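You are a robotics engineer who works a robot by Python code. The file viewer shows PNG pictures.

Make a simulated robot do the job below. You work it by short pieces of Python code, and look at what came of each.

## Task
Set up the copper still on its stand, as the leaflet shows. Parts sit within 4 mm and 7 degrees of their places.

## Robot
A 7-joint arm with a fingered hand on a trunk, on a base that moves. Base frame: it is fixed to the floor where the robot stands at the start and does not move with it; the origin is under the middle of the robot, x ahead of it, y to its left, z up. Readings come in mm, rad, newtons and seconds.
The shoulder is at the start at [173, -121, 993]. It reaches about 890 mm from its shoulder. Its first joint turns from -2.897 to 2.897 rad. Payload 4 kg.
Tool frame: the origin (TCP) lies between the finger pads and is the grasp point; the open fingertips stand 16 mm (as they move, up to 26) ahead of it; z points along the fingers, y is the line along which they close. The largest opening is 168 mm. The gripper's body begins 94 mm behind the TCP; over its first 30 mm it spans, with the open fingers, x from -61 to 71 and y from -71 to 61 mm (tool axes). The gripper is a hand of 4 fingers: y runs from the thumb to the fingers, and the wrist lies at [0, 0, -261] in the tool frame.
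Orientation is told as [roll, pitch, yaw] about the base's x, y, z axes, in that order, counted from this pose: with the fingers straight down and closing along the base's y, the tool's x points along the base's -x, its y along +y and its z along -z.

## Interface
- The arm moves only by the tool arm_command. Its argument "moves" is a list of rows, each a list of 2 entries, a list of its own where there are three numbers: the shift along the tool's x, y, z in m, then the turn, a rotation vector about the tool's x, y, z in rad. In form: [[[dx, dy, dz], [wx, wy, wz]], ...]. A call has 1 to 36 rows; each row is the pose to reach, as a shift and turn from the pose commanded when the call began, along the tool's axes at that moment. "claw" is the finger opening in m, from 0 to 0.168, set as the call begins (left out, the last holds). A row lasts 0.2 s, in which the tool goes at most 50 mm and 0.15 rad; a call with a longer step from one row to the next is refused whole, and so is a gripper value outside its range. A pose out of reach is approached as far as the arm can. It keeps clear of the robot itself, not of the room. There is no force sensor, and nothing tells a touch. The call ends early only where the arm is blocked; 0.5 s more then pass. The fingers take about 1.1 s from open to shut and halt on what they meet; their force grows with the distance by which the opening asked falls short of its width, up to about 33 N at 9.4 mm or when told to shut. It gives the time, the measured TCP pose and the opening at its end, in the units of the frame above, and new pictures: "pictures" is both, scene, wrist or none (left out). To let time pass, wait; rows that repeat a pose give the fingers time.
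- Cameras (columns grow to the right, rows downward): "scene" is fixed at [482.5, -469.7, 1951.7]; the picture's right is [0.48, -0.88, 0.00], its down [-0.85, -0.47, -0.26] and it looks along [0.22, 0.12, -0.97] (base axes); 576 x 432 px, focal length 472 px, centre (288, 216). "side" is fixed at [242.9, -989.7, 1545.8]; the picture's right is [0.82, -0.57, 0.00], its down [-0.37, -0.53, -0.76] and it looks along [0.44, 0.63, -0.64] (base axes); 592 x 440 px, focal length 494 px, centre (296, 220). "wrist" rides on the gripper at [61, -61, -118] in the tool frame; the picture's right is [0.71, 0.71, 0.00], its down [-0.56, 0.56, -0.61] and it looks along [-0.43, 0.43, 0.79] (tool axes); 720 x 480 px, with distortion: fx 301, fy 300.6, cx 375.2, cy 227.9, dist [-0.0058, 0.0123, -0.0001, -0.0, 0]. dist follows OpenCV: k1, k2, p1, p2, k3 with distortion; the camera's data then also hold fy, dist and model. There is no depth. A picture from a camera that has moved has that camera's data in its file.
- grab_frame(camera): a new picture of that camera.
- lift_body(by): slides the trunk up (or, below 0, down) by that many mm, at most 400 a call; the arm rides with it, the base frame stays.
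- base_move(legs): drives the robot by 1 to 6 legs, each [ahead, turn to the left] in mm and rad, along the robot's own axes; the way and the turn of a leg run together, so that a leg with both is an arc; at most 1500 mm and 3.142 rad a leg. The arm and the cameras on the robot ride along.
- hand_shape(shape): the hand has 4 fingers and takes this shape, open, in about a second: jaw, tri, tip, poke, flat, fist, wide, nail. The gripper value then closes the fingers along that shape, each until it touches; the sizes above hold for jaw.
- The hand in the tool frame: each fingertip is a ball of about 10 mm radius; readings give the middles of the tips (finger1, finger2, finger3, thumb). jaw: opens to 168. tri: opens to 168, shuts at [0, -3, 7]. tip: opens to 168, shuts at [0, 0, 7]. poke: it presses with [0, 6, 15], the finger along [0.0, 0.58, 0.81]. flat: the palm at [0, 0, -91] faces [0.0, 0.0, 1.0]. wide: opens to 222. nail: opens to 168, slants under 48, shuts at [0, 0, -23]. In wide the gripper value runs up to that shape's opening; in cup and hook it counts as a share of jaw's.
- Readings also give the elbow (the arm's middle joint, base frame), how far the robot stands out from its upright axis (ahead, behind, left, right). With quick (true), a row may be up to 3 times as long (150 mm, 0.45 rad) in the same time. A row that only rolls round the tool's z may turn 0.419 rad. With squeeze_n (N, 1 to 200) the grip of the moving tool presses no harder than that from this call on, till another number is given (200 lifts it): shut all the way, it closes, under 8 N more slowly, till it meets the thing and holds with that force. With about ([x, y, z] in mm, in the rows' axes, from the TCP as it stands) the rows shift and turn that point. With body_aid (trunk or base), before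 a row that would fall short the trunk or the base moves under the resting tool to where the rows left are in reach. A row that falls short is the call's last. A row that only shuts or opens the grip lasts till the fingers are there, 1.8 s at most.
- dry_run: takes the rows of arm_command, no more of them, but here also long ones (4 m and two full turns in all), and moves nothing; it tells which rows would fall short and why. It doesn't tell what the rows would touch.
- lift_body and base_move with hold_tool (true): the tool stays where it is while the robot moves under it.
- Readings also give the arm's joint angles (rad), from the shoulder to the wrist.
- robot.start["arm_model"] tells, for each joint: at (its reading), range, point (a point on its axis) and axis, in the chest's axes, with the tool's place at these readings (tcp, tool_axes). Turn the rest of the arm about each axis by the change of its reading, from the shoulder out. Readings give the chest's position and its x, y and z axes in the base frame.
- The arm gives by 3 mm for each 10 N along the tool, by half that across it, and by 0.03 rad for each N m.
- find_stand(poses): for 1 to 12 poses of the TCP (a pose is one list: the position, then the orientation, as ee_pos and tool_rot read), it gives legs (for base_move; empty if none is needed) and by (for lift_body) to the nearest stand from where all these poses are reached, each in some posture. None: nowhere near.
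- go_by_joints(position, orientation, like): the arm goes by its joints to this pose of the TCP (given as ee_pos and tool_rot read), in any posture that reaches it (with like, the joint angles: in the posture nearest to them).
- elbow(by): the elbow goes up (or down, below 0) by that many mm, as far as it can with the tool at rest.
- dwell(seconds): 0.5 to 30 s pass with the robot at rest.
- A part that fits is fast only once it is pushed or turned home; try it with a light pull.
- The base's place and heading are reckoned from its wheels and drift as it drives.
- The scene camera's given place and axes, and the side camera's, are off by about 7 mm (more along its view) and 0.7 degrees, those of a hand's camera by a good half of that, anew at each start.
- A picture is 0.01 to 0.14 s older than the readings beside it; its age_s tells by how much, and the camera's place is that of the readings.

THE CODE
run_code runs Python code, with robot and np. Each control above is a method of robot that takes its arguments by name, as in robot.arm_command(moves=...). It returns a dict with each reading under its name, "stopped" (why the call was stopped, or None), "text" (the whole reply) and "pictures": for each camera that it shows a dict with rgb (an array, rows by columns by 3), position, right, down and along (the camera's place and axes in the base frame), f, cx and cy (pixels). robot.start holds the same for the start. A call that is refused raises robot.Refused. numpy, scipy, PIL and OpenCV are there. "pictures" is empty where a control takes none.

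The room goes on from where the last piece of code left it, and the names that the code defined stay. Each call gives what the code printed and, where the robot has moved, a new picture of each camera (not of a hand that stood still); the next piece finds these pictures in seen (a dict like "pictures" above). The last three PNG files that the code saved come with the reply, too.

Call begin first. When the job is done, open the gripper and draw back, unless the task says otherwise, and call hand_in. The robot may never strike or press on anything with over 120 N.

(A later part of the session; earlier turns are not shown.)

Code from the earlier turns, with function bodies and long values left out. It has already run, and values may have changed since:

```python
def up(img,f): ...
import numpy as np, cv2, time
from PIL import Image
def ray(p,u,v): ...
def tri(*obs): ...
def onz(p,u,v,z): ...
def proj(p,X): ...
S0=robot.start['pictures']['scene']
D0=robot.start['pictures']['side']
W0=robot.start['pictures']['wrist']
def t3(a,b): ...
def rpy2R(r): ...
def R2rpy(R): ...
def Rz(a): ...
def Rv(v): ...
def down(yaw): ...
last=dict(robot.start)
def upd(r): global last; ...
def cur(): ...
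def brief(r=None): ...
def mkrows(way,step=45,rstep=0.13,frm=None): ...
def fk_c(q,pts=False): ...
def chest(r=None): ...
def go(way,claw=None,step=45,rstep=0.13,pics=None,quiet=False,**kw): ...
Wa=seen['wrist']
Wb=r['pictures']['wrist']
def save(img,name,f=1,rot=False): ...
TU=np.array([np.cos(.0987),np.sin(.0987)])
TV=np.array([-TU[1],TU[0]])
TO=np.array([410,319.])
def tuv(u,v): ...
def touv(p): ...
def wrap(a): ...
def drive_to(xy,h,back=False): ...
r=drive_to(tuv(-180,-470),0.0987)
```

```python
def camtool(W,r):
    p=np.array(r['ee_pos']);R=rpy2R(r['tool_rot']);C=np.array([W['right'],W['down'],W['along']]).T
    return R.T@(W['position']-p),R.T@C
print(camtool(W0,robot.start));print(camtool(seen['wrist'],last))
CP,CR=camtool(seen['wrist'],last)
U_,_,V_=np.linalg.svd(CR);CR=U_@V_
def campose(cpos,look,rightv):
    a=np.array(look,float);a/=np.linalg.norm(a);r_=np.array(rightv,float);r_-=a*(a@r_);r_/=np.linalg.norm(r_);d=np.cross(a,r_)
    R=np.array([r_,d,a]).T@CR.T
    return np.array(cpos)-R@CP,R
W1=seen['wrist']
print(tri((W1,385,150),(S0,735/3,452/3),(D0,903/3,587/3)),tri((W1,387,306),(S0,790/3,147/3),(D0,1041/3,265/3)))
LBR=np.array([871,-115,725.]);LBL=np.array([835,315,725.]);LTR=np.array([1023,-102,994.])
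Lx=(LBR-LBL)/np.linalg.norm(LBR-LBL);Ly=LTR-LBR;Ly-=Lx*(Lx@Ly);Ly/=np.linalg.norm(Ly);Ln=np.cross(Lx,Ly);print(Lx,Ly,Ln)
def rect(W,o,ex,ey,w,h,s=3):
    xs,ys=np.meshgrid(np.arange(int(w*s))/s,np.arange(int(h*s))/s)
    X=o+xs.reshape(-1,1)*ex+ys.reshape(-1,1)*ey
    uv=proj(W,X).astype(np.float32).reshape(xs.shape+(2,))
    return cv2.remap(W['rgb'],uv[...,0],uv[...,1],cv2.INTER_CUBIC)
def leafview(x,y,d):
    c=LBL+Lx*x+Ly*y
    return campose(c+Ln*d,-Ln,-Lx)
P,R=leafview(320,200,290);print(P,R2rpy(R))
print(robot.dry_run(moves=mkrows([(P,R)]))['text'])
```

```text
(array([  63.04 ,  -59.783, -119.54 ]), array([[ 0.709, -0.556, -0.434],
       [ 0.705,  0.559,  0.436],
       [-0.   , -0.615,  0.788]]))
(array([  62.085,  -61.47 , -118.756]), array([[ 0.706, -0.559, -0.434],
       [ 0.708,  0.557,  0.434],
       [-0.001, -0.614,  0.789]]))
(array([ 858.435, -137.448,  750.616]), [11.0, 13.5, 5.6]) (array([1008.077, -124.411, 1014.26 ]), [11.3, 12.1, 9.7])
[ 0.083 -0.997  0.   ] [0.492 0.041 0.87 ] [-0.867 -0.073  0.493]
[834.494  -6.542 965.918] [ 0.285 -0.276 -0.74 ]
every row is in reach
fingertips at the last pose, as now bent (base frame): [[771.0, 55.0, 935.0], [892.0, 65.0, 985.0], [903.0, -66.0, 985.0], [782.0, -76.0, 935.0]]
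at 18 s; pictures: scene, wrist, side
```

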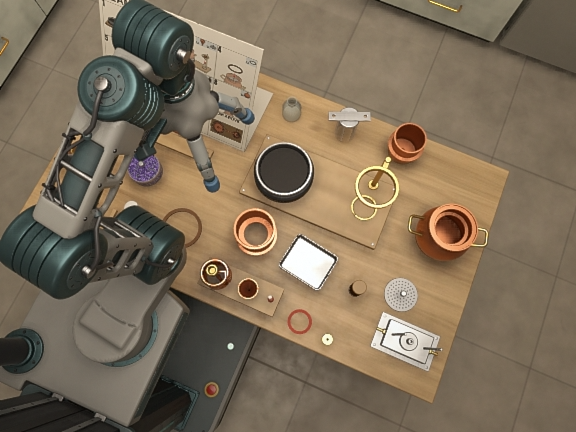

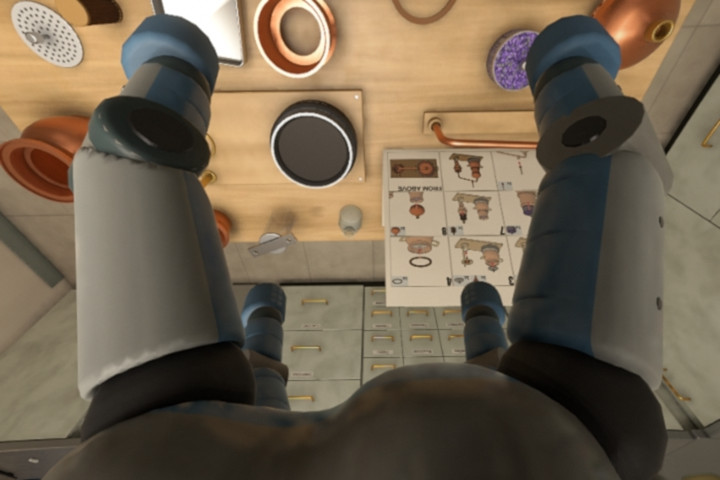

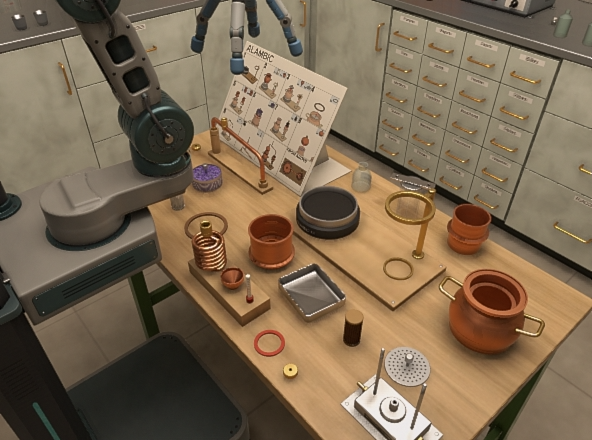

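```python
def hold(n=2,pics='wrist',**kw):
    a=dict(moves=[[[0,0,0],[0,0,0]]]*n,**kw)
    if pics: a['pictures']=pics
    return upd(robot.arm_command(**a))
def shot(cam='wrist'):
    r=robot.grab_frame(camera=cam)
    return r['pictures'][cam]
P,R=leafview(320,200,300)
r=go([(P+[-30,0,120],R),(P,R)])
LW=[shot()]
save(LW[-1]['rgb'],'a.png',2,True)
```

```text
t 19.9 pos [825.1, -6.8, 972.6] rot [0.282, -0.27, -0.742] gap 167.8 q [-0.436, 0.255, -0.089, 2.339, 0.086, 0.508, -0.639] base [273.0, -173.6, 0.106] chestz 1101.1 stop None
at 20 s; pictures: scene, wrist, side, a.png
```

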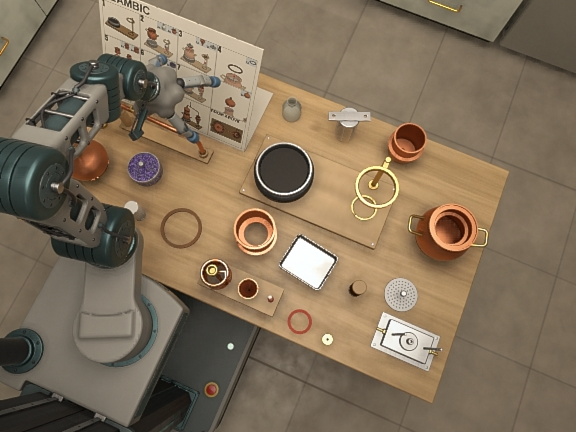

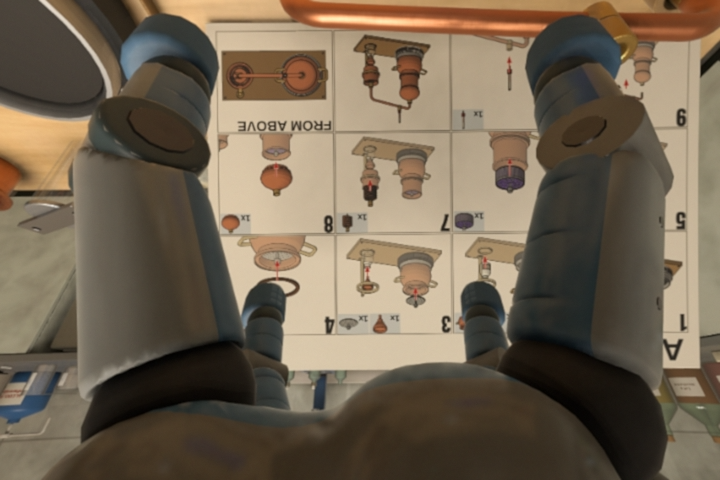

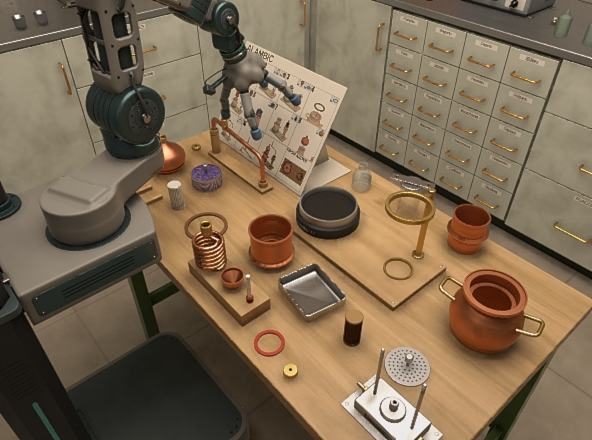

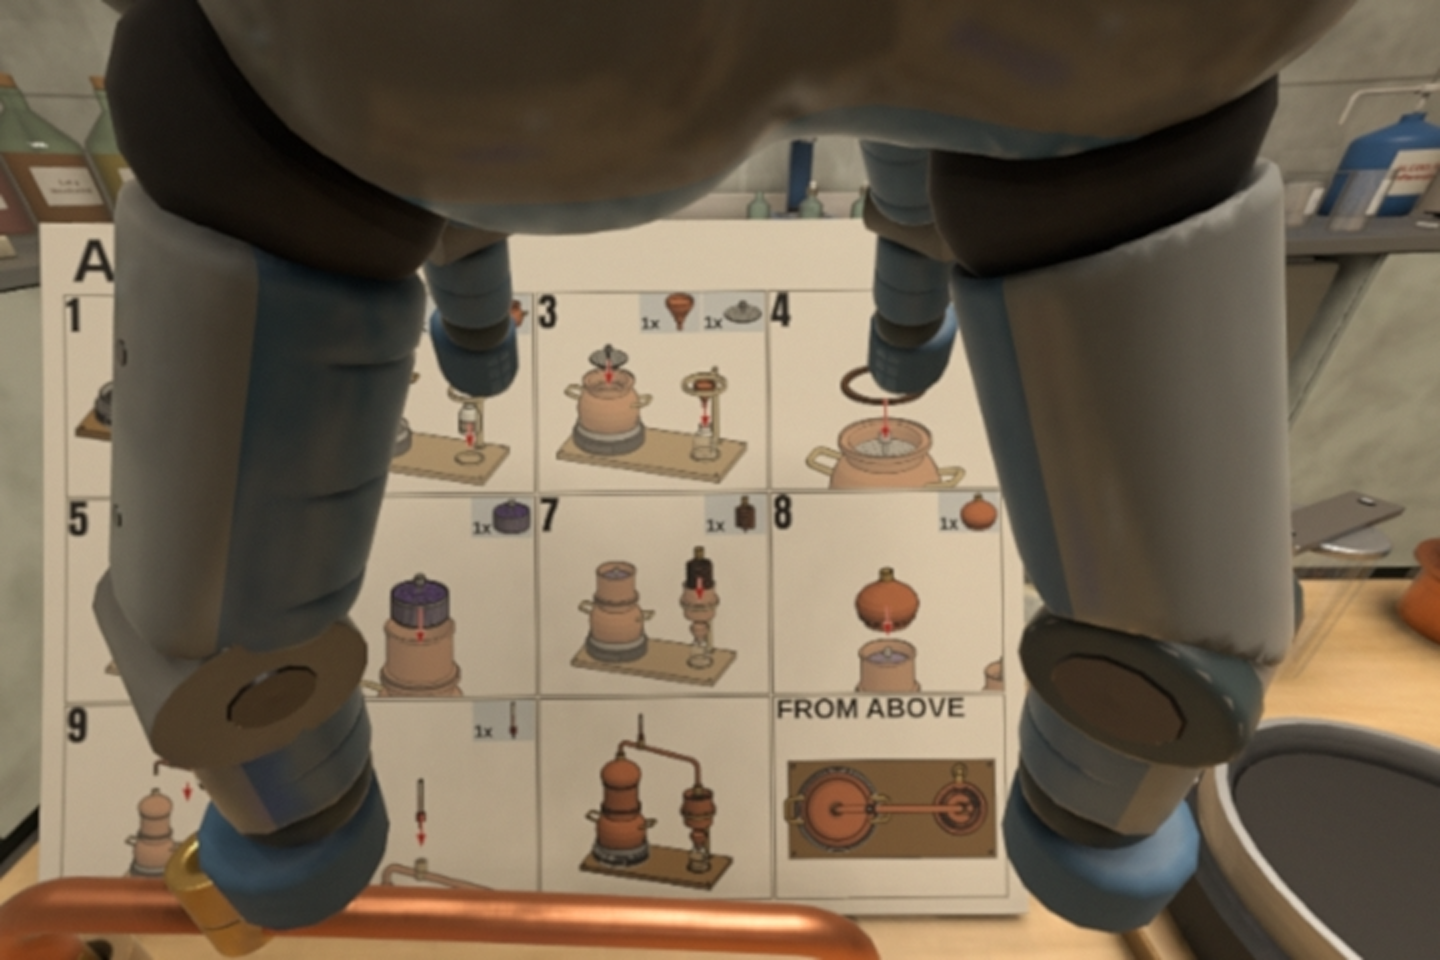

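```python
P,R=leafview(130,215,300)
r=go([(P,R)])
LW.append(shot())
save(LW[-1]['rgb'],'a.png',2,True)
```

```text
t 21.4 pos [818.2, 181.5, 983.6] rot [0.287, -0.278, -0.745] gap 167.8 q [-0.738, 0.101, 0.211, 1.946, 0.305, 0.642, -0.351] base [273.0, -173.6, 0.106] chestz 1101.1 stop None
at 21 s; pictures: scene, wrist, side, a.png
```

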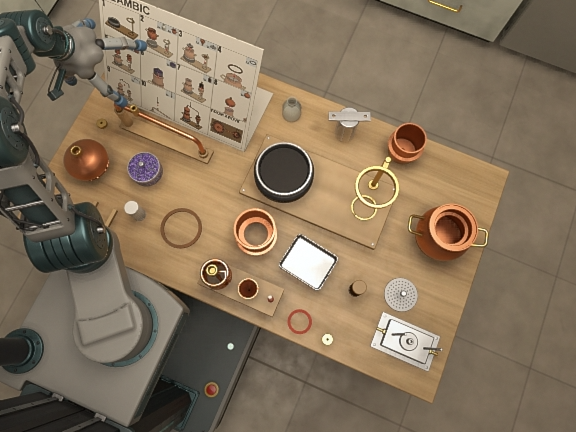

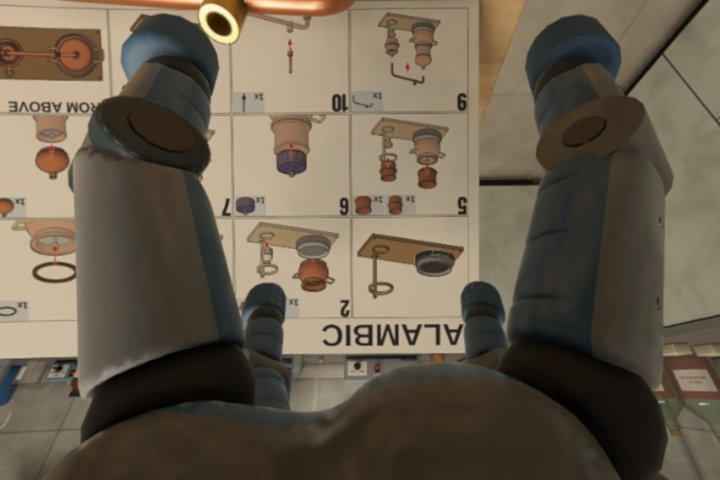

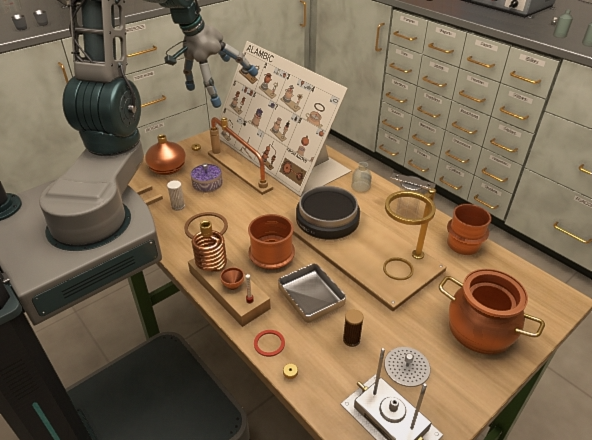

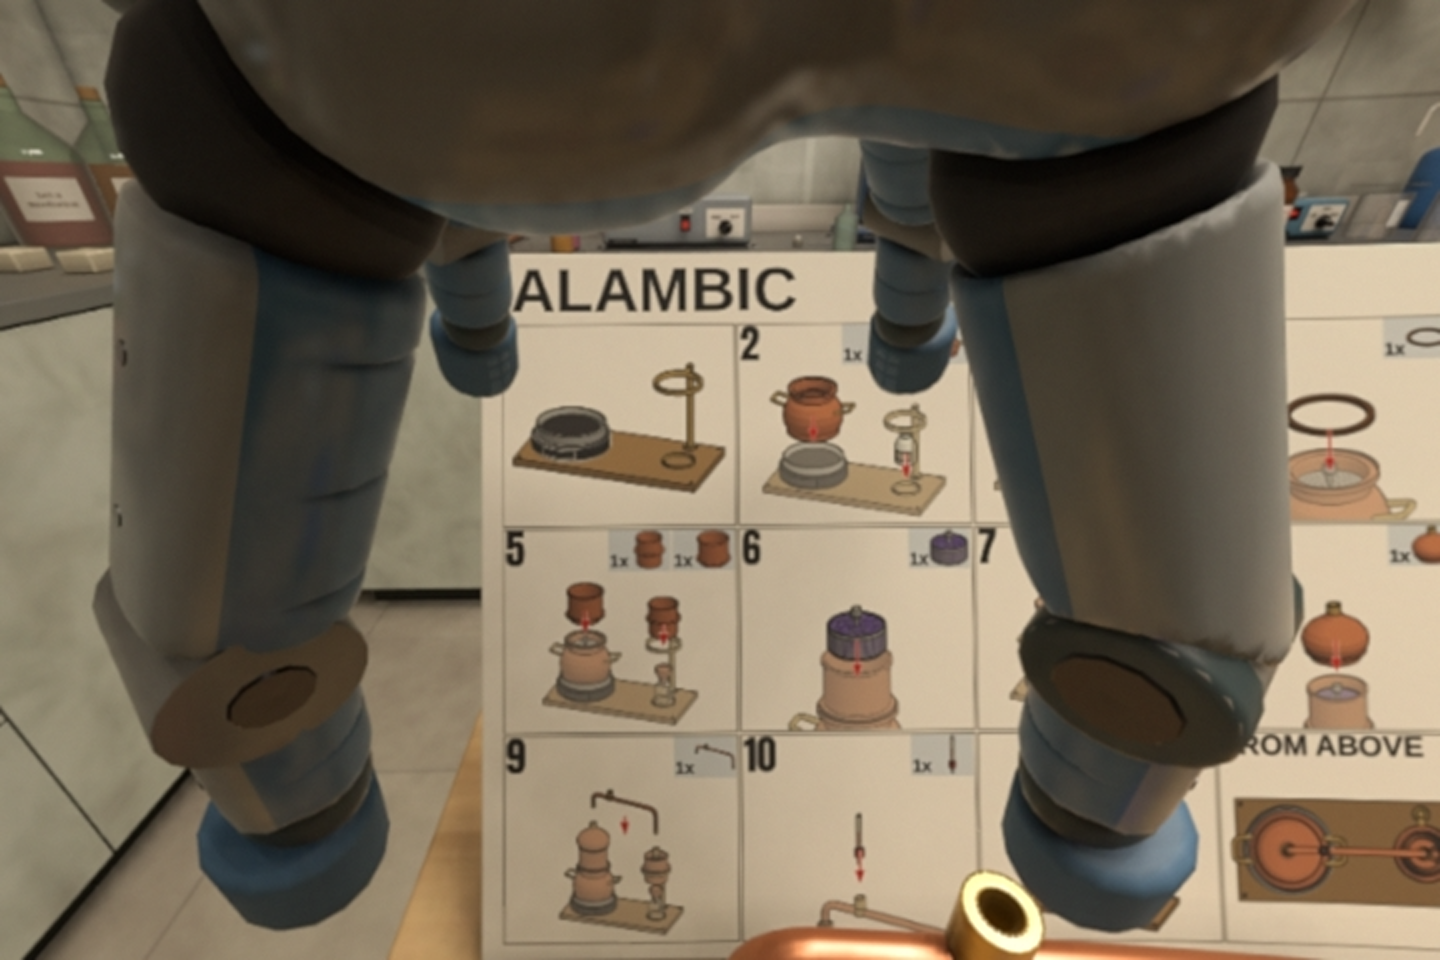

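```python
def un(x,y): return (1439-x+.5)/2-.5,(959-y+.5)/2-.5
A,B=LW
prs=[((537,493),(975,526)),((539,699),(978,732)),((66,497),(503,527)),((64,704),(503,733)),((885,434),(1329,466)),((885,572),(1333,606)),((420,578),(857,610)),((838,809),(1287,850)),((772,695),(1218,730))]
XX=[]
for a,b in prs:
    X,e=tri((A,*un(*a)),(B,*un(*b)));XX.append(X);print(X,e,(X-LBL)@np.array([Lx,Ly,Ln]).T)
```

```text
[920.202  66.253 924.894] [0.4, 0.4] [254.988 205.526  42.806]
[876.611  61.715 848.381] [0.0, 0.0] [255.873 117.354  43.177]
[904.426 267.62  922.981] [0.2, 0.2] [ 53.007 204.394  40.924]
[860.487 263.656 846.43 ] [0.4, 0.4] [ 53.292 116.042  41.536]
[945.337 -81.672 947.031] [0.2, 0.2] [404.495 231.05   42.674]
[914.945 -83.811 896.249] [0.2, 0.2] [404.09  171.848  44.123]
[898.428 115.049 893.195] [0.1, 0.1] [204.545 169.256  42.502]
[863.925 -68.304 806.508] [0.4, 0.4] [384.381  69.344  42.952]
[884.503 -37.784 851.023] [0.2, 0.2] [355.684 119.438  44.86 ]
at 21 s; pictures: none, as the robot has not moved
```

```python
XX=np.array(XX);c=XX.mean(0);n=np.linalg.svd(XX-c)[2][2];n*=np.sign(n@Ln);print(n)
Ln=n;Lx=XX[0]-XX[2];Lx-=Ln*(Ln@Lx);Lx/=np.linalg.norm(Lx);Ly=np.cross(Ln,Lx)
LBL=XX[3]-Lx*12-Ly*98   # approx bottom-left corner
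print(LBL,Lx,Ly)
REC=[]
def snap(name=None):
    W=shot(); W['r']={k:v for k,v in last.items() if k not in('pictures','text')}; REC.append(W); return W
def leafview2(x,y,d,tilt):
    c=LBL+Lx*x+Ly*y
    look=-Ln*np.cos(tilt)+Ly*np.sin(tilt)
    return campose(c+Ln*d,look,-Lx)
def tips(P,R,gap=168):
    r=gap/2+10
    return np.array([P+R@np.array(t) for t in ([r,0,7],[0,r,7],[-r,0,7],[0,-r,7])])
for a in [(110,235,195,0.35),(210,235,195,0.35),(315,235,195,0.35),(315,140,200,0.35)]:
    P,R=leafview2(*a);T=tips(P,R);print(P,R2rpy(R),((T-LBL)@Ln).round(),T[:,2].round(),T[:,0].round())
    print(robot.dry_run(moves=mkrows([(P,R)]))['text'][:200])
```

```text
[-0.865 -0.066  0.498]
[810.978 271.006 761.325] [ 0.08  -0.997  0.008] [0.495 0.047 0.867]
[ 911.714  170.621 1034.178] [ 0.566 -0.504 -0.85 ] [69. 28. 28. 69.] [ 984. 1073. 1074.  985.] [862. 960. 971. 873.]
every row is in reach
fingertips at the last pose, as now bent (base frame): [[861.0, 234.0, 983.0], [958.0, 243.0, 1072.0], [969.0, 112.0, 1073.0], [873.0, 103.0, 984.0]]
[ 919.755   70.948 1034.993] [ 0.566 -0.504 -0.85 ] [69. 28. 28. 69.] [ 984. 1074. 1075.  986.] [870. 968. 979. 881.]
every row is in reach
fingertips at the last pose, as now bent (base frame): [[870.0, 134.0, 984.0], [967.0, 144.0, 1073.0], [978.0, 13.0, 1074.0], [882.0, 3.0, 985.0]]
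[ 928.198  -33.708 1035.848] [ 0.566 -0.504 -0.85 ] [69. 28. 28. 69.] [ 985. 1075. 1076.  987.] [879. 976. 987. 889.]
every row is in reach
fingertips at the last pose, as now bent (base frame): [[879.0, 30.0, 985.0], [976.0, 39.0, 1074.0], [987.0, -92.0, 1075.0], [891.0, -101.0, 986.0]]
[876.815 -38.507 955.93 ] [ 0.566 -0.504 -0.85 ] [74. 33. 33. 74.] [905. 995. 996. 907.] [827. 925. 936. 838.]
every row is in reach
fingertips at the last pose, as now bent (base frame): [[828.0, 25.0, 905.0], [925.0, 34.0, 994.0], [936.0, -97.0, 995.0], [839.0, -106.0, 906.0]]
at 21 s; pictures: scene, wrist, side
```

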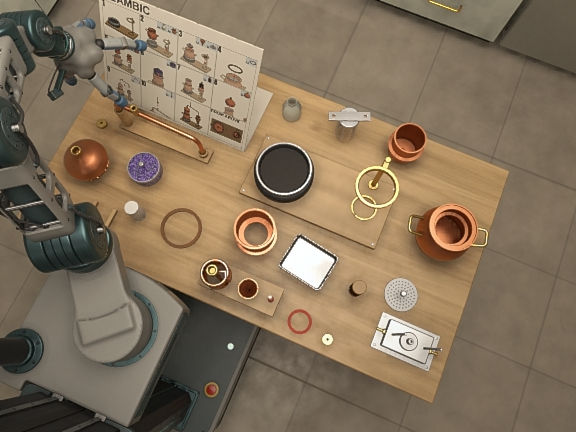

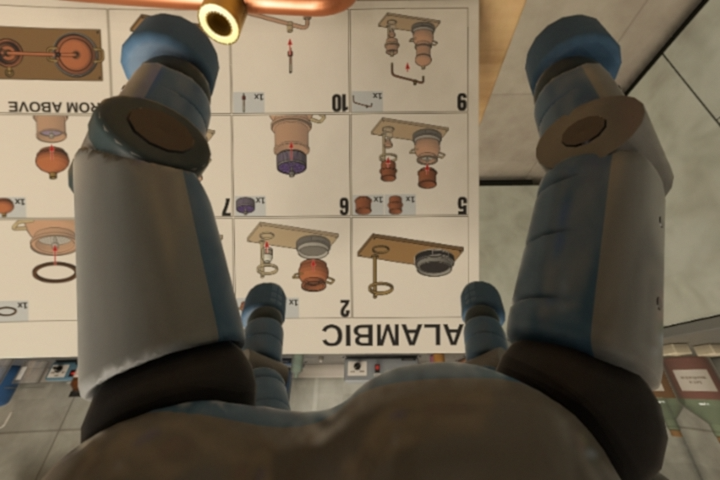

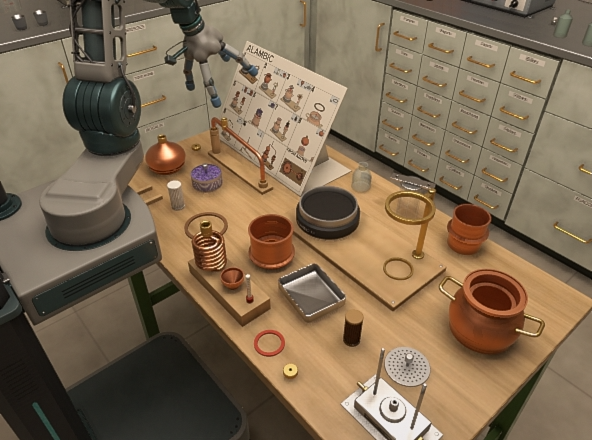

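```python
for W in LW: REC.append(W)
outs=[]
for i,a in enumerate([(110,215,208,0.35),(315,200,208,0.35)]):
    P,R=leafview2(*a)
    go([(P+Ln*20,R),(P,R,20)])
    W=snap()
    o=LBL+Lx*(a[0]-115)+Ly*300
    save(rect(W,o,Lx,-Ly,230,260,5),'ab'[i]+'.png')
```

```text
t 22.8 pos [890.1, 169.0, 1022.7] rot [0.563, -0.507, -0.839] gap 167.8 q [-0.728, 0.094, 0.199, 2.004, 0.449, 0.286, -0.415] base [273.0, -173.6, 0.106] chestz 1101.1 stop None
t 24.6 pos [898.2, -34.5, 1008.8] rot [0.567, -0.5, -0.852] gap 167.8 q [-0.349, 0.234, -0.119, 2.414, 0.099, 0.112, -0.696] base [273.0, -173.6, 0.106] chestz 1100.6 stop None
at 25 s; pictures: scene, wrist, side, a.png, b.png
```

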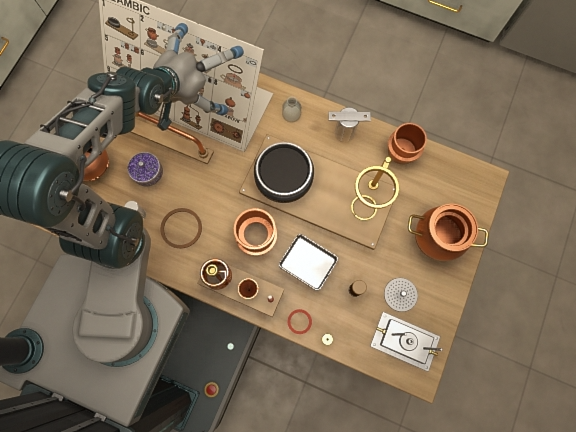

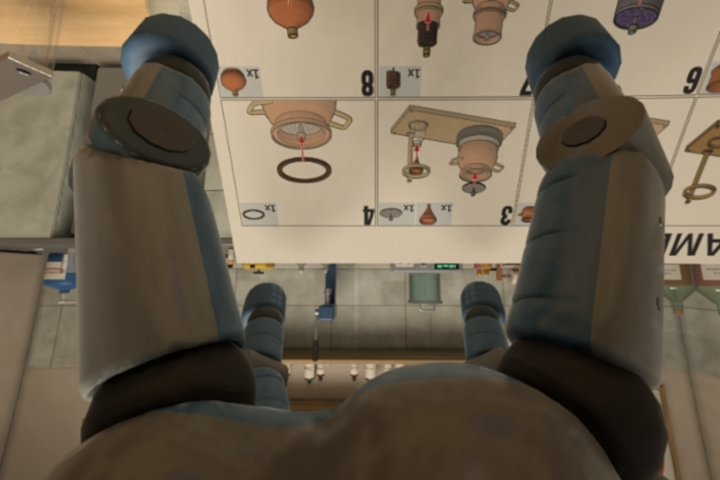

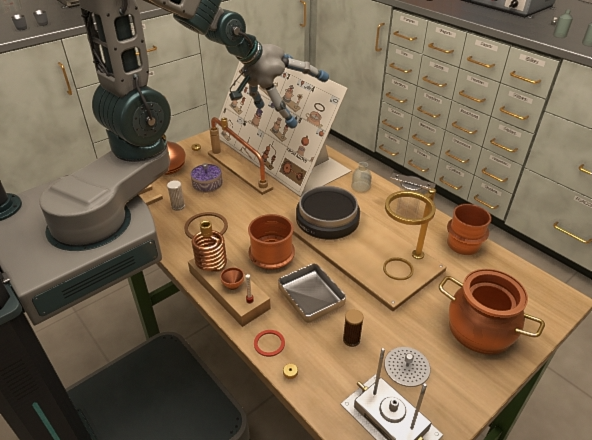

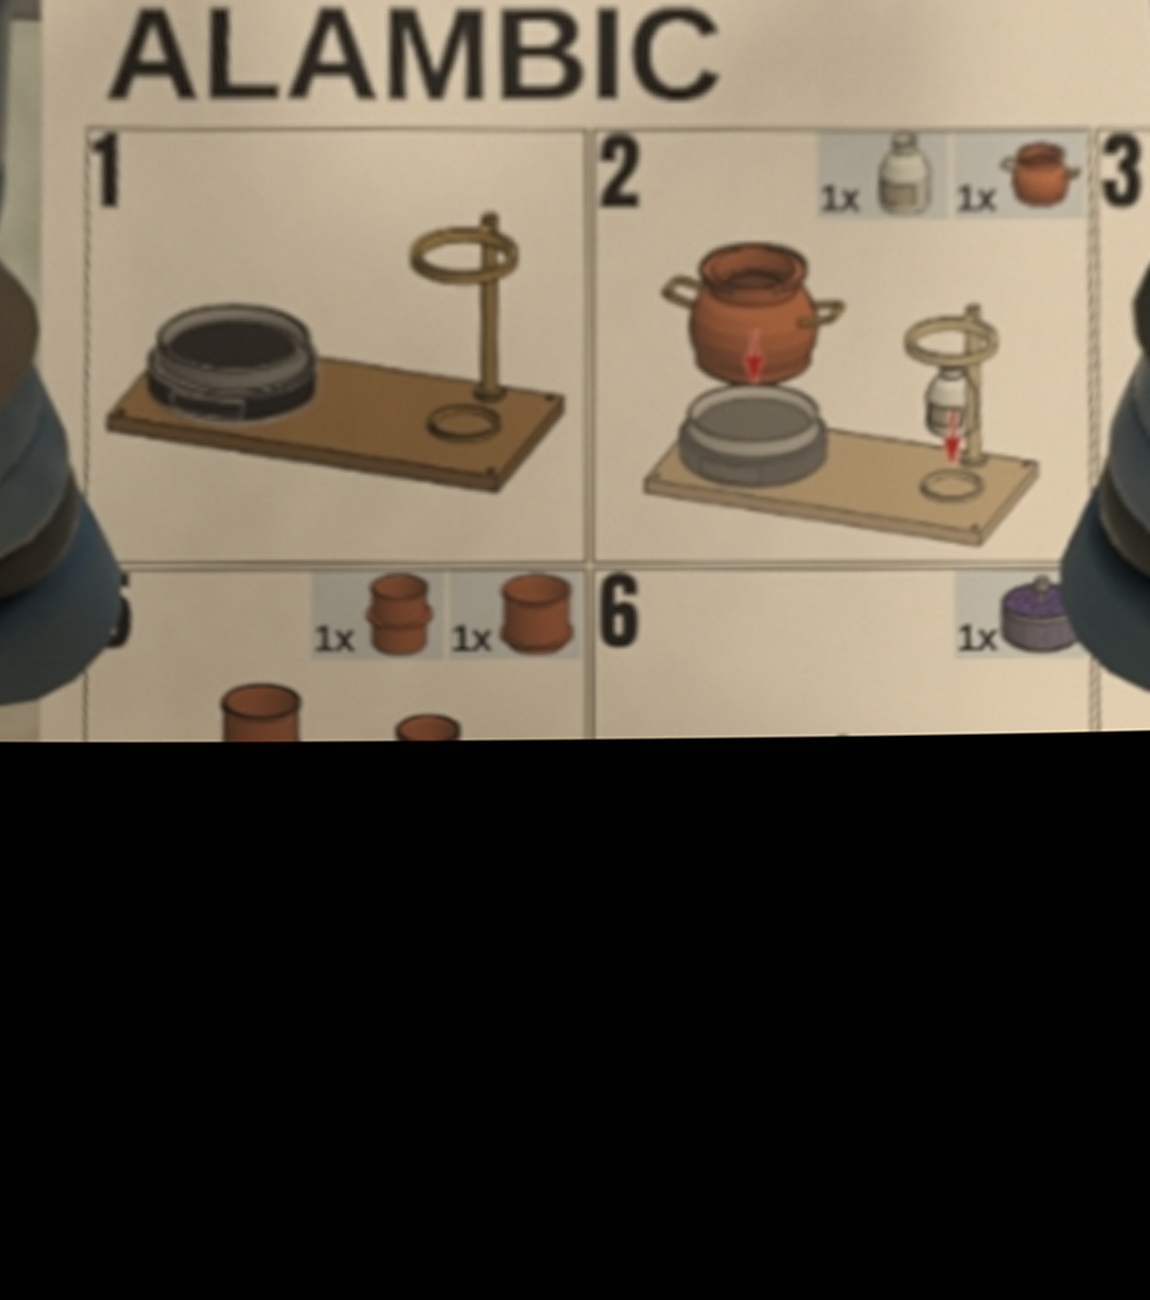

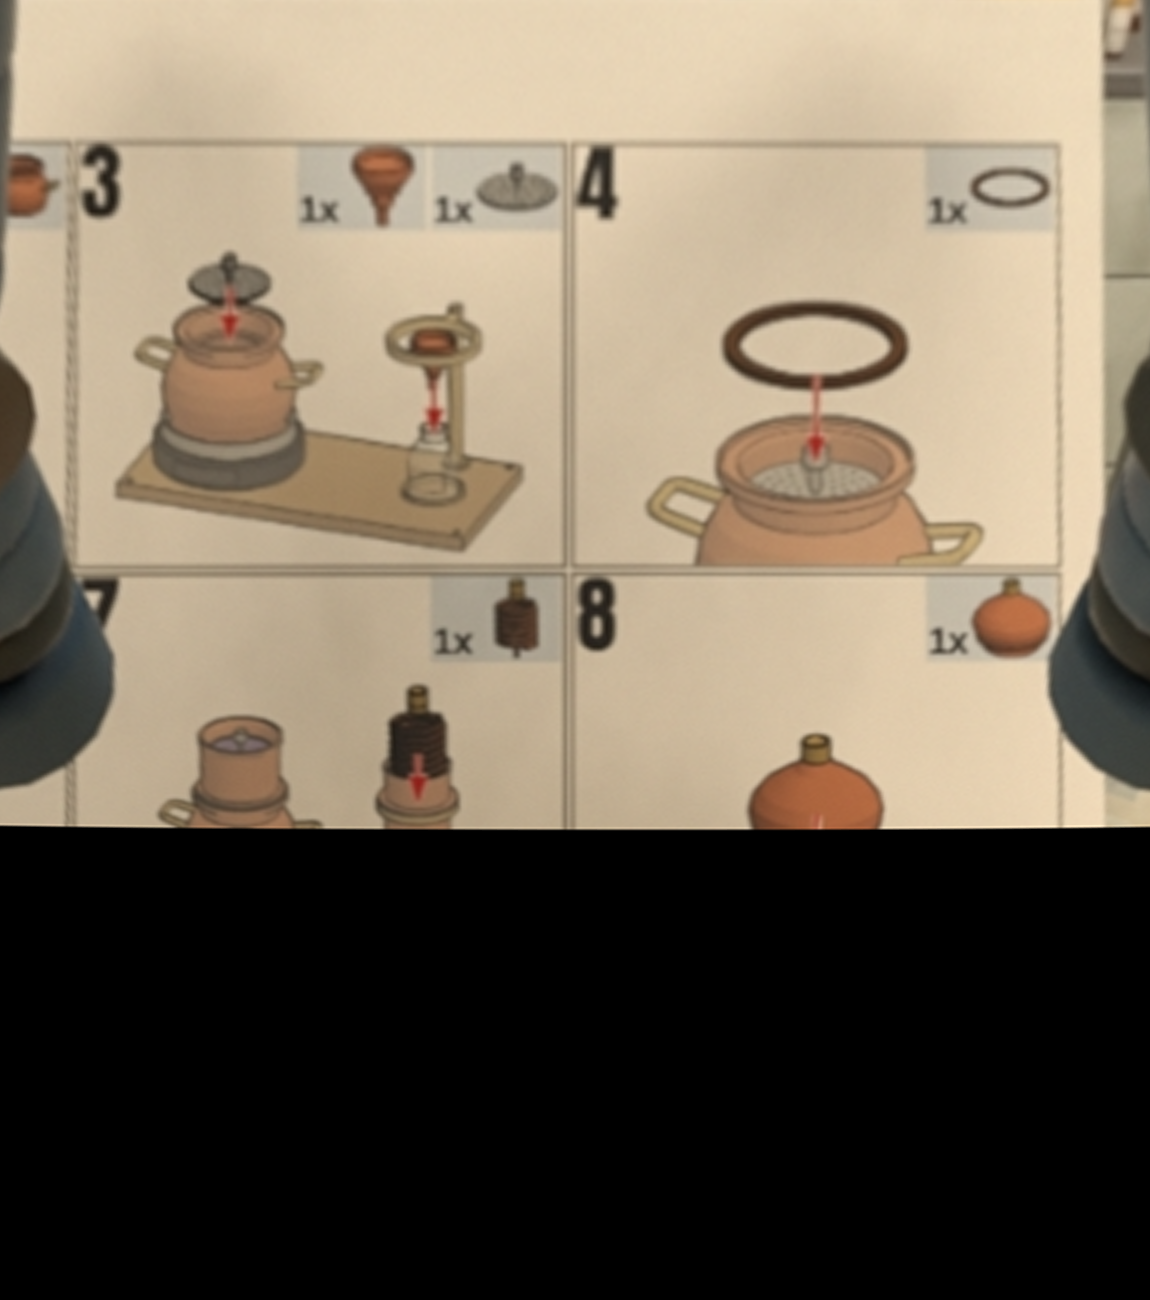

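```python
P,R=leafview2(315,200,280,0.2)
go([(cur()[0]+Ln*40,None),(P,R)])
snap()
save(rect(LW[0],LBL+Lx*205+Ly*195,Lx,-Ly,215,190,7),'a.png')
save(rect(LW[1],LBL+Lx*5+Ly*195,Lx,-Ly,215,190,7),'b.png')
```

```text
t 25.6 pos [830.3, -41.8, 1028.7] rot [0.443, -0.413, -0.796] gap 167.8 q [-0.37, 0.246, -0.361, 2.466, 0.099, 0.443, -0.709] base [273.0, -173.6, 0.106] chestz 1100.6 stop None
at 26 s; pictures: scene, wrist, side, a.png, b.png
```

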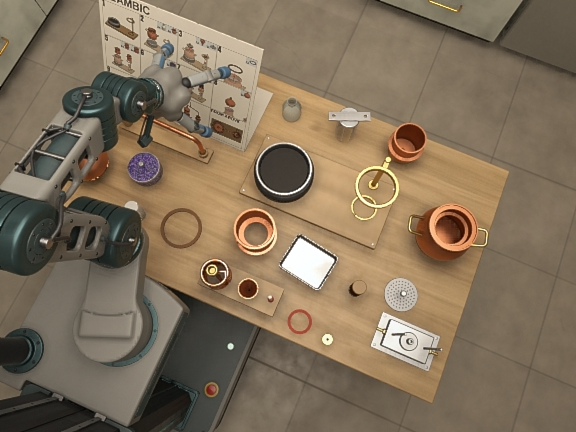

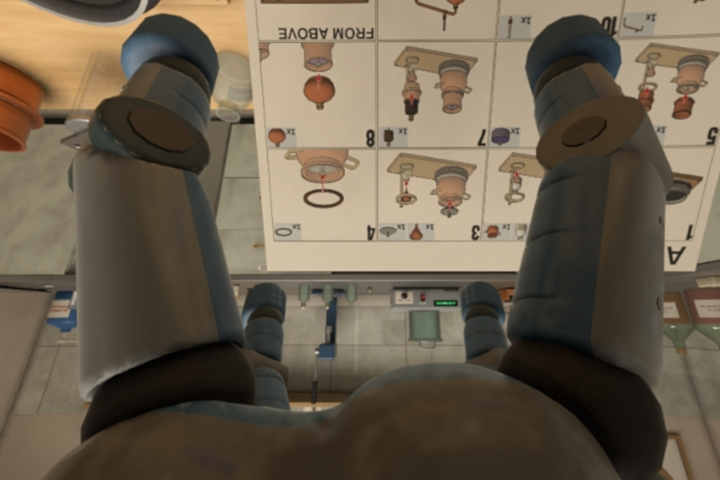

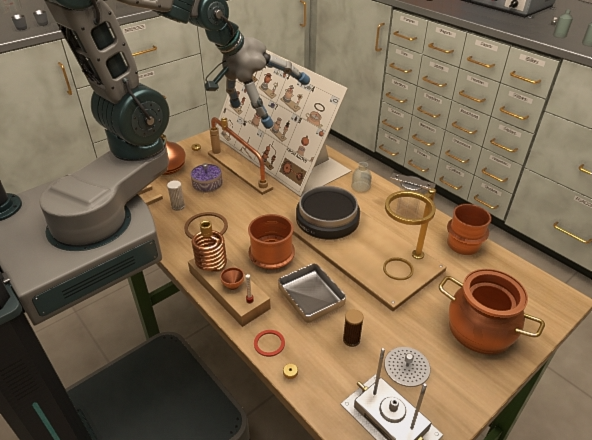

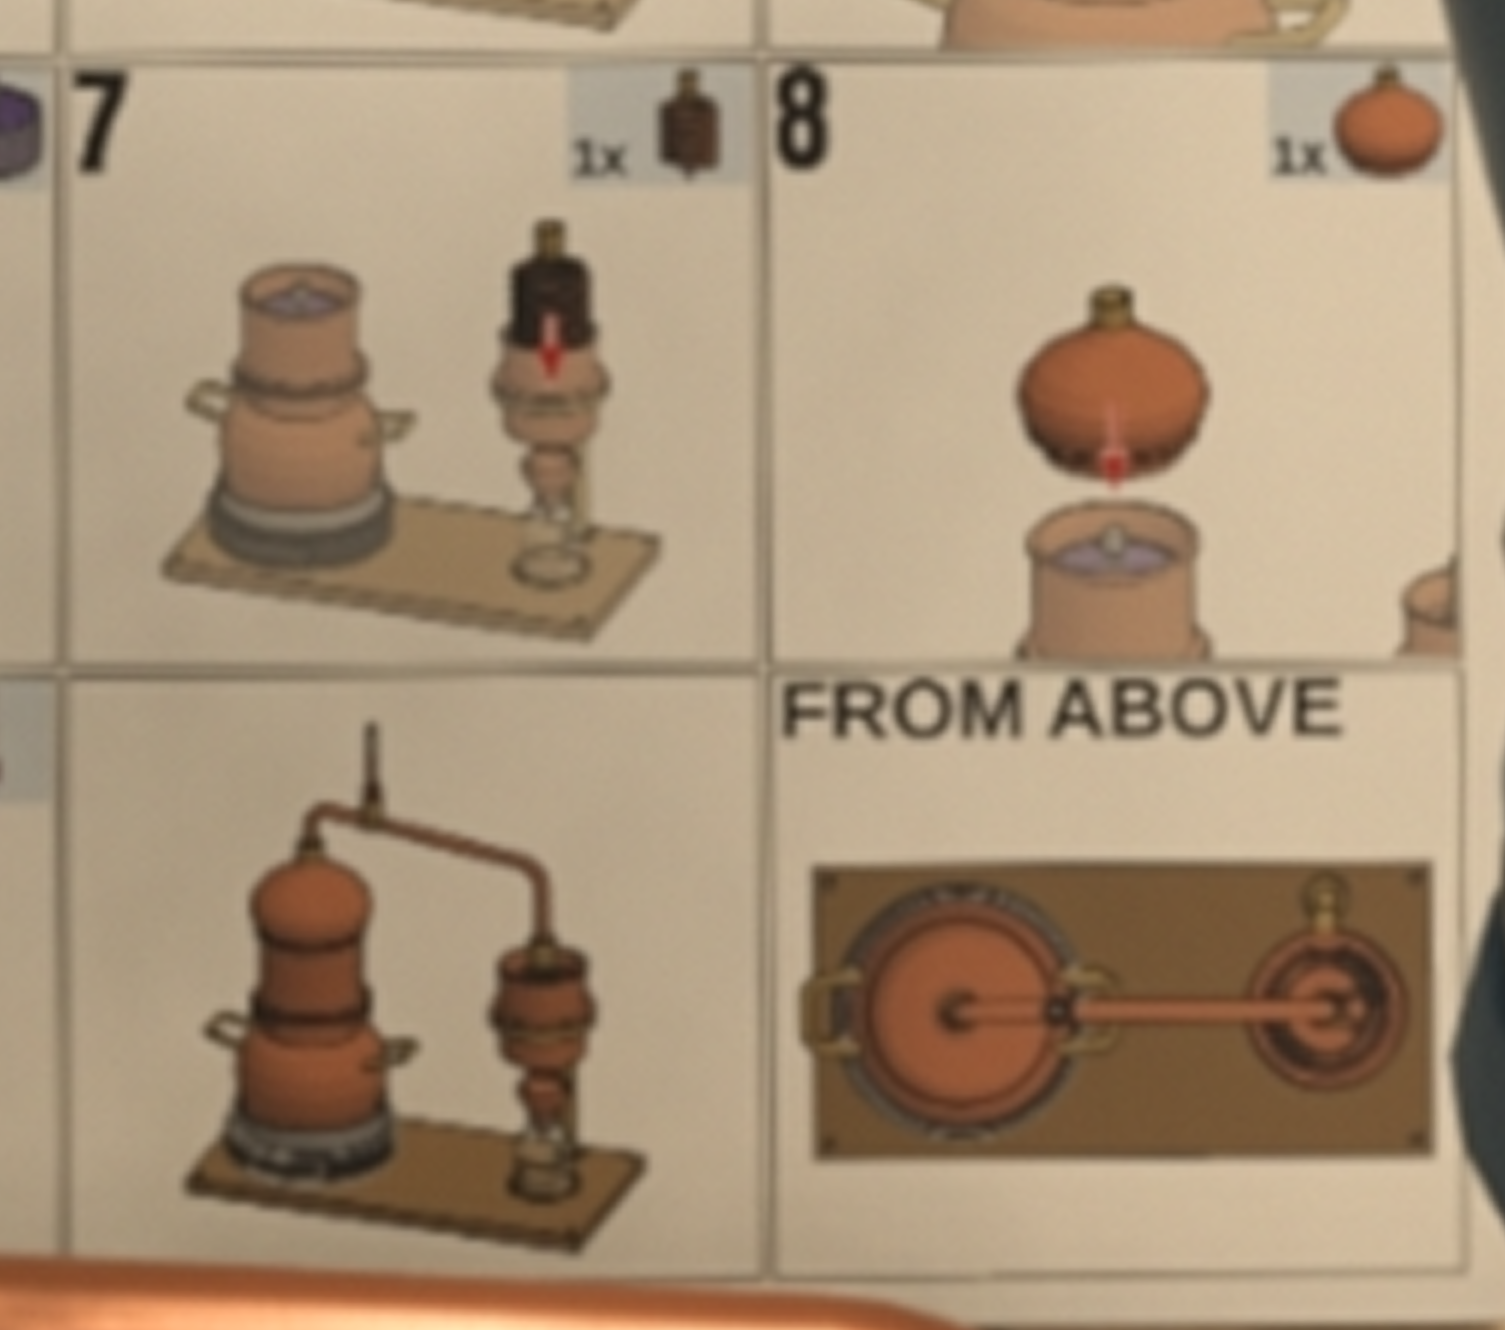

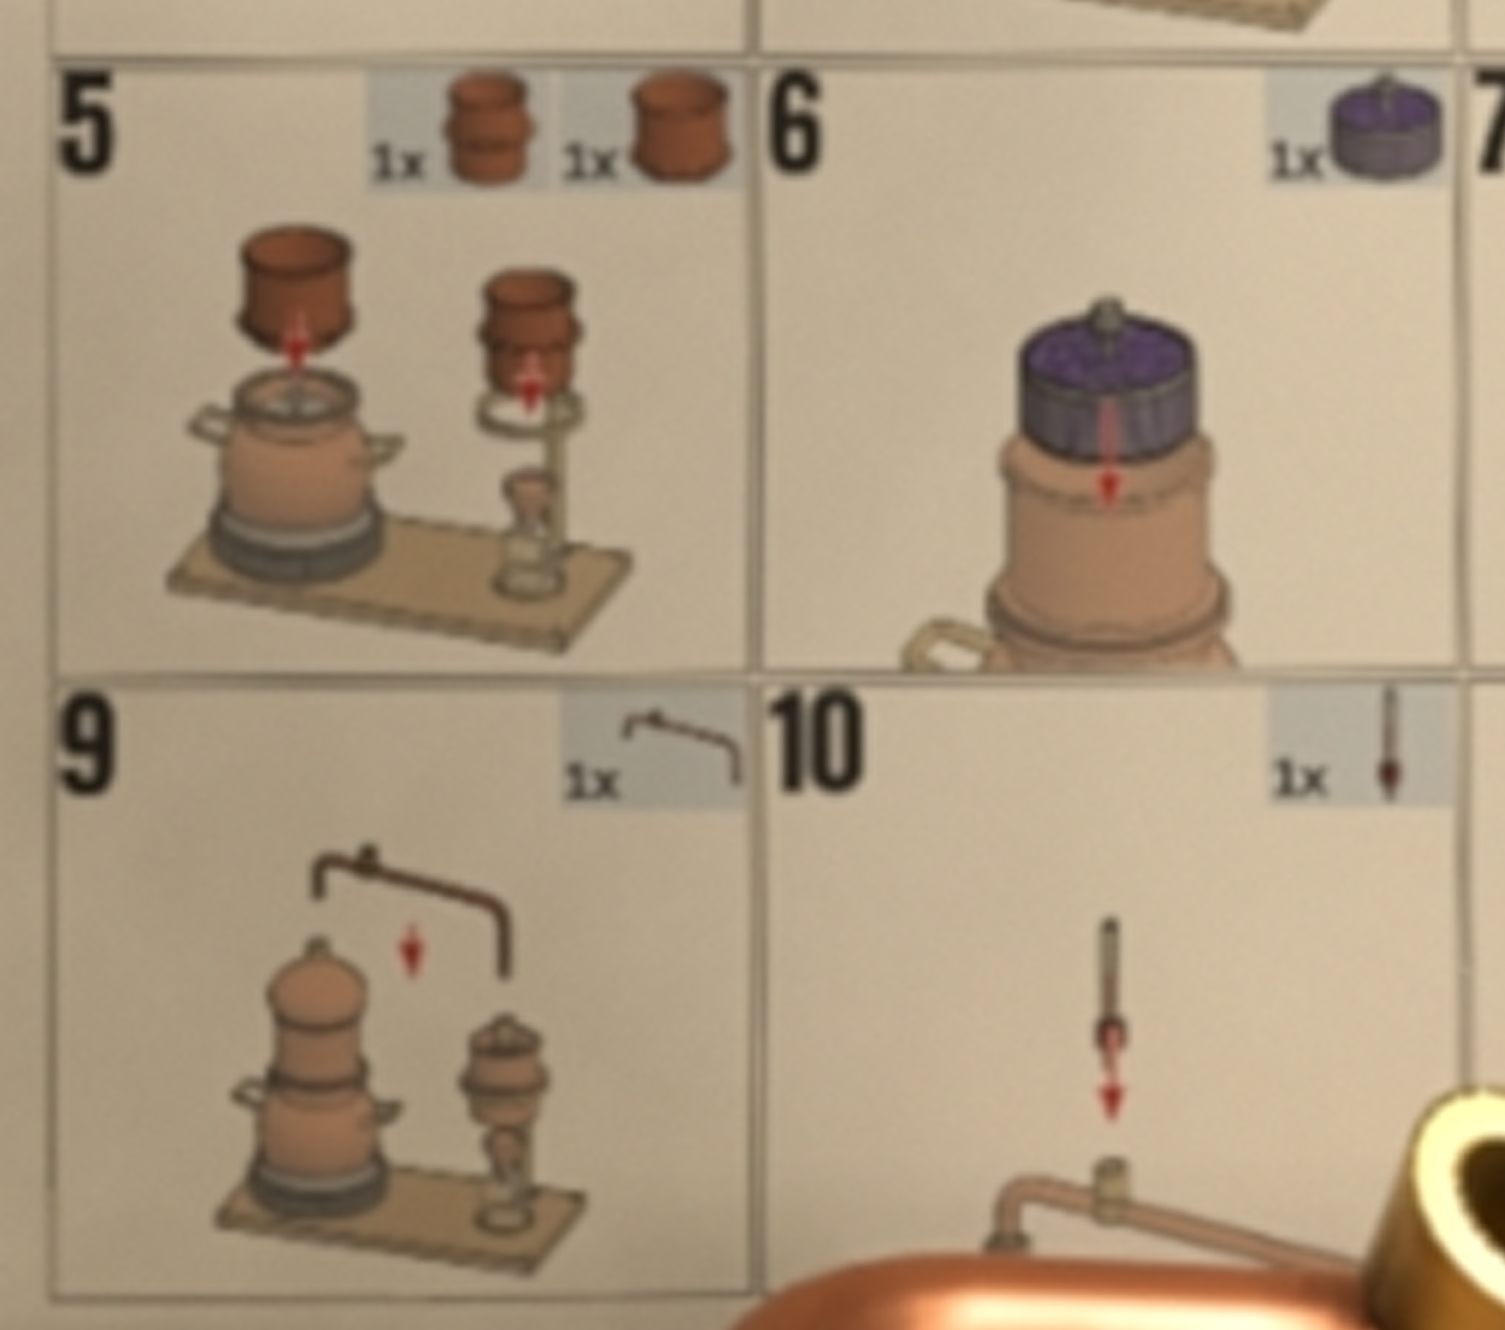

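```python
def aimdown(X,yaw,dist,tilt=None,pix=(375,170)):
    # pose with tool down (optionally tilted) so that X appears at pix at distance dist
    R=down(yaw) if tilt is None else Rv(tilt)@down(yaw)
    d=np.array([(pix[0]-375.2)/301,(pix[1]-227.9)/300.6,1]);d/=np.linalg.norm(d)
    c=np.array(X)-R@CR@d*dist
    return c-R@CP,R
Lc=LBL+Lx*260+Ly*150
print(Lc)
cal=[]
for yaw,dist,pix,tilt in [(-0.7,400,(375,170),None),(0.3,400,(375,150),None),(1.0,400,(375,100),None),(-1.6,400,(375,150),None),(-2.4,400,(375,120),None),(-3.3,380,(375,40),[0,-.35,0]),(-3.9,380,(375,60),[0,-.5,0]),(-2.4,340,(375,120),[0,-.6,0])]:
    P,R=aimdown(Lc,yaw,dist,tilt,pix);T=tips(P,R)
    cal.append((P,R));print(P,((T-LBL)@Ln).round(),T[:,2].round())
```

```text
[906.187  18.914 893.555]
[ 812.545   10.781 1131.321] [255. 139. 138. 253.] [1124. 1124. 1124. 1124.]
[ 873.161  -44.032 1142.077] [232. 171.  73. 135.] [1135. 1135. 1135. 1135.]
[ 909.616    4.392 1161.5  ] [177. 193.  79.  63.] [1154. 1154. 1154. 1154.]
[ 857.299   70.516 1142.077] [151.  78. 168. 240.] [1135. 1135. 1135. 1135.]
[ 907.591   55.919 1154.963] [ 59.  73. 187. 173.] [1148. 1148. 1148. 1148.]
[ 780.116   -9.298 1123.529] [161. 236. 279. 204.] [1149. 1112. 1085. 1122.]
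[ 756.68    18.441 1104.606] [197. 267. 260. 190.] [1131. 1067. 1066. 1129.]
[ 791.241   37.279 1062.553] [142. 153. 210. 199.] [1096. 1093. 1018. 1021.]
at 26 s; pictures: none, as the robot has not moved
```

```python
def tile(ims,cols,f=1):
    h,w=ims[0].shape[:2];rows=-(-len(ims)//cols);o=np.zeros((rows*h,cols*w,3),np.uint8)
    for i,m in enumerate(ims): o[i//cols*h:(i//cols+1)*h,i%cols*w:(i%cols+1)*w]=m
    return o if f==1 else cv2.resize(o,None,fx=f,fy=f,interpolation=cv2.INTER_AREA)
n0=len(REC)
for P,R in cal:
    t=robot.dry_run(moves=mkrows([(P,R)]))['text']
    if 'every row' not in t: print(t);continue
    go([(P,R)]);robot.dwell(seconds=0.5);hold(1,None);snap()
save(tile([W['rgb'] for W in REC[n0:]],3,0.7),'a.png')
```

```text
t 27.1 pos [813.6, 11.6, 1130.0] rot [-0.003, 0.001, -0.706] gap 167.8 q [-0.375, 0.152, 0.099, 1.484, 0.136, 1.562, -0.675] base [273.0, -173.6, 0.106] chestz 1100.6 stop None
t 30.1 pos [872.7, -46.1, 1143.4] rot [-0.001, -0.003, 0.301] gap 167.8 q [-0.08, -0.056, 0.258, 1.234, 0.007, 1.646, -1.637] base [273.0, -173.6, 0.106] chestz 1100.5 stop None
t 32.7 pos [910.5, 6.0, 1161.1] rot [-0.001, 0.002, 0.998] gap 167.8 q [-0.084, -0.143, 0.576, 0.688, -0.007, 1.876, -2.231] base [273.0, -173.6, 0.106] chestz 1100.5 stop None
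t 38.0 pos [857.8, 70.3, 1143.1] rot [-0.004, 0.002, -1.597] gap 167.8 q [-0.478, 0.218, 0.384, 1.056, 0.03, 1.707, 0.365] base [273.0, -173.6, 0.106] chestz 1100.5 stop None
t 40.7 pos [905.0, 55.7, 1153.9] rot [0.003, 0.003, -2.398] gap 167.8 q [-0.415, 0.202, 0.668, 0.559, -0.003, 1.913, 1.15] base [273.0, -173.6, 0.106] chestz 1100.5 stop None
t 43.8 pos [780.2, -8.9, 1123.6] rot [-0.061, 0.344, 2.974] gap 167.8 q [-1.737, 1.663, 0.686, 0.55, 1.412, 1.513, 0.485] base [273.0, -173.6, 0.106] chestz 1081.4 stop None
t 46.0 pos [757.4, 18.5, 1105.9] rot [-0.365, 0.353, 2.305] gap 167.8 q [-2.26, 2.021, 0.951, 0.157, 1.48, 1.405, 1.168] base [273.0, -173.6, 0.106] chestz 1081.3 stop None
would fall short: row 6, 7, 8, 9, 10, 11, 12 (row 6: the arm would meet the robot's body; short by 4.0 mm and 0.087 rad; another posture of the arm reaches the last pose; with body_aid the robot looks for a place from which the rows are in reach)
fingertips at the last pose, as now bent (base frame): [[852.0, 101.0, 1095.0], [847.0, -30.0, 1092.0], [739.0, -25.0, 1018.0], [743.0, 106.0, 1021.0]]
at 47 s; pictures: scene, wrist, side, a.png
```

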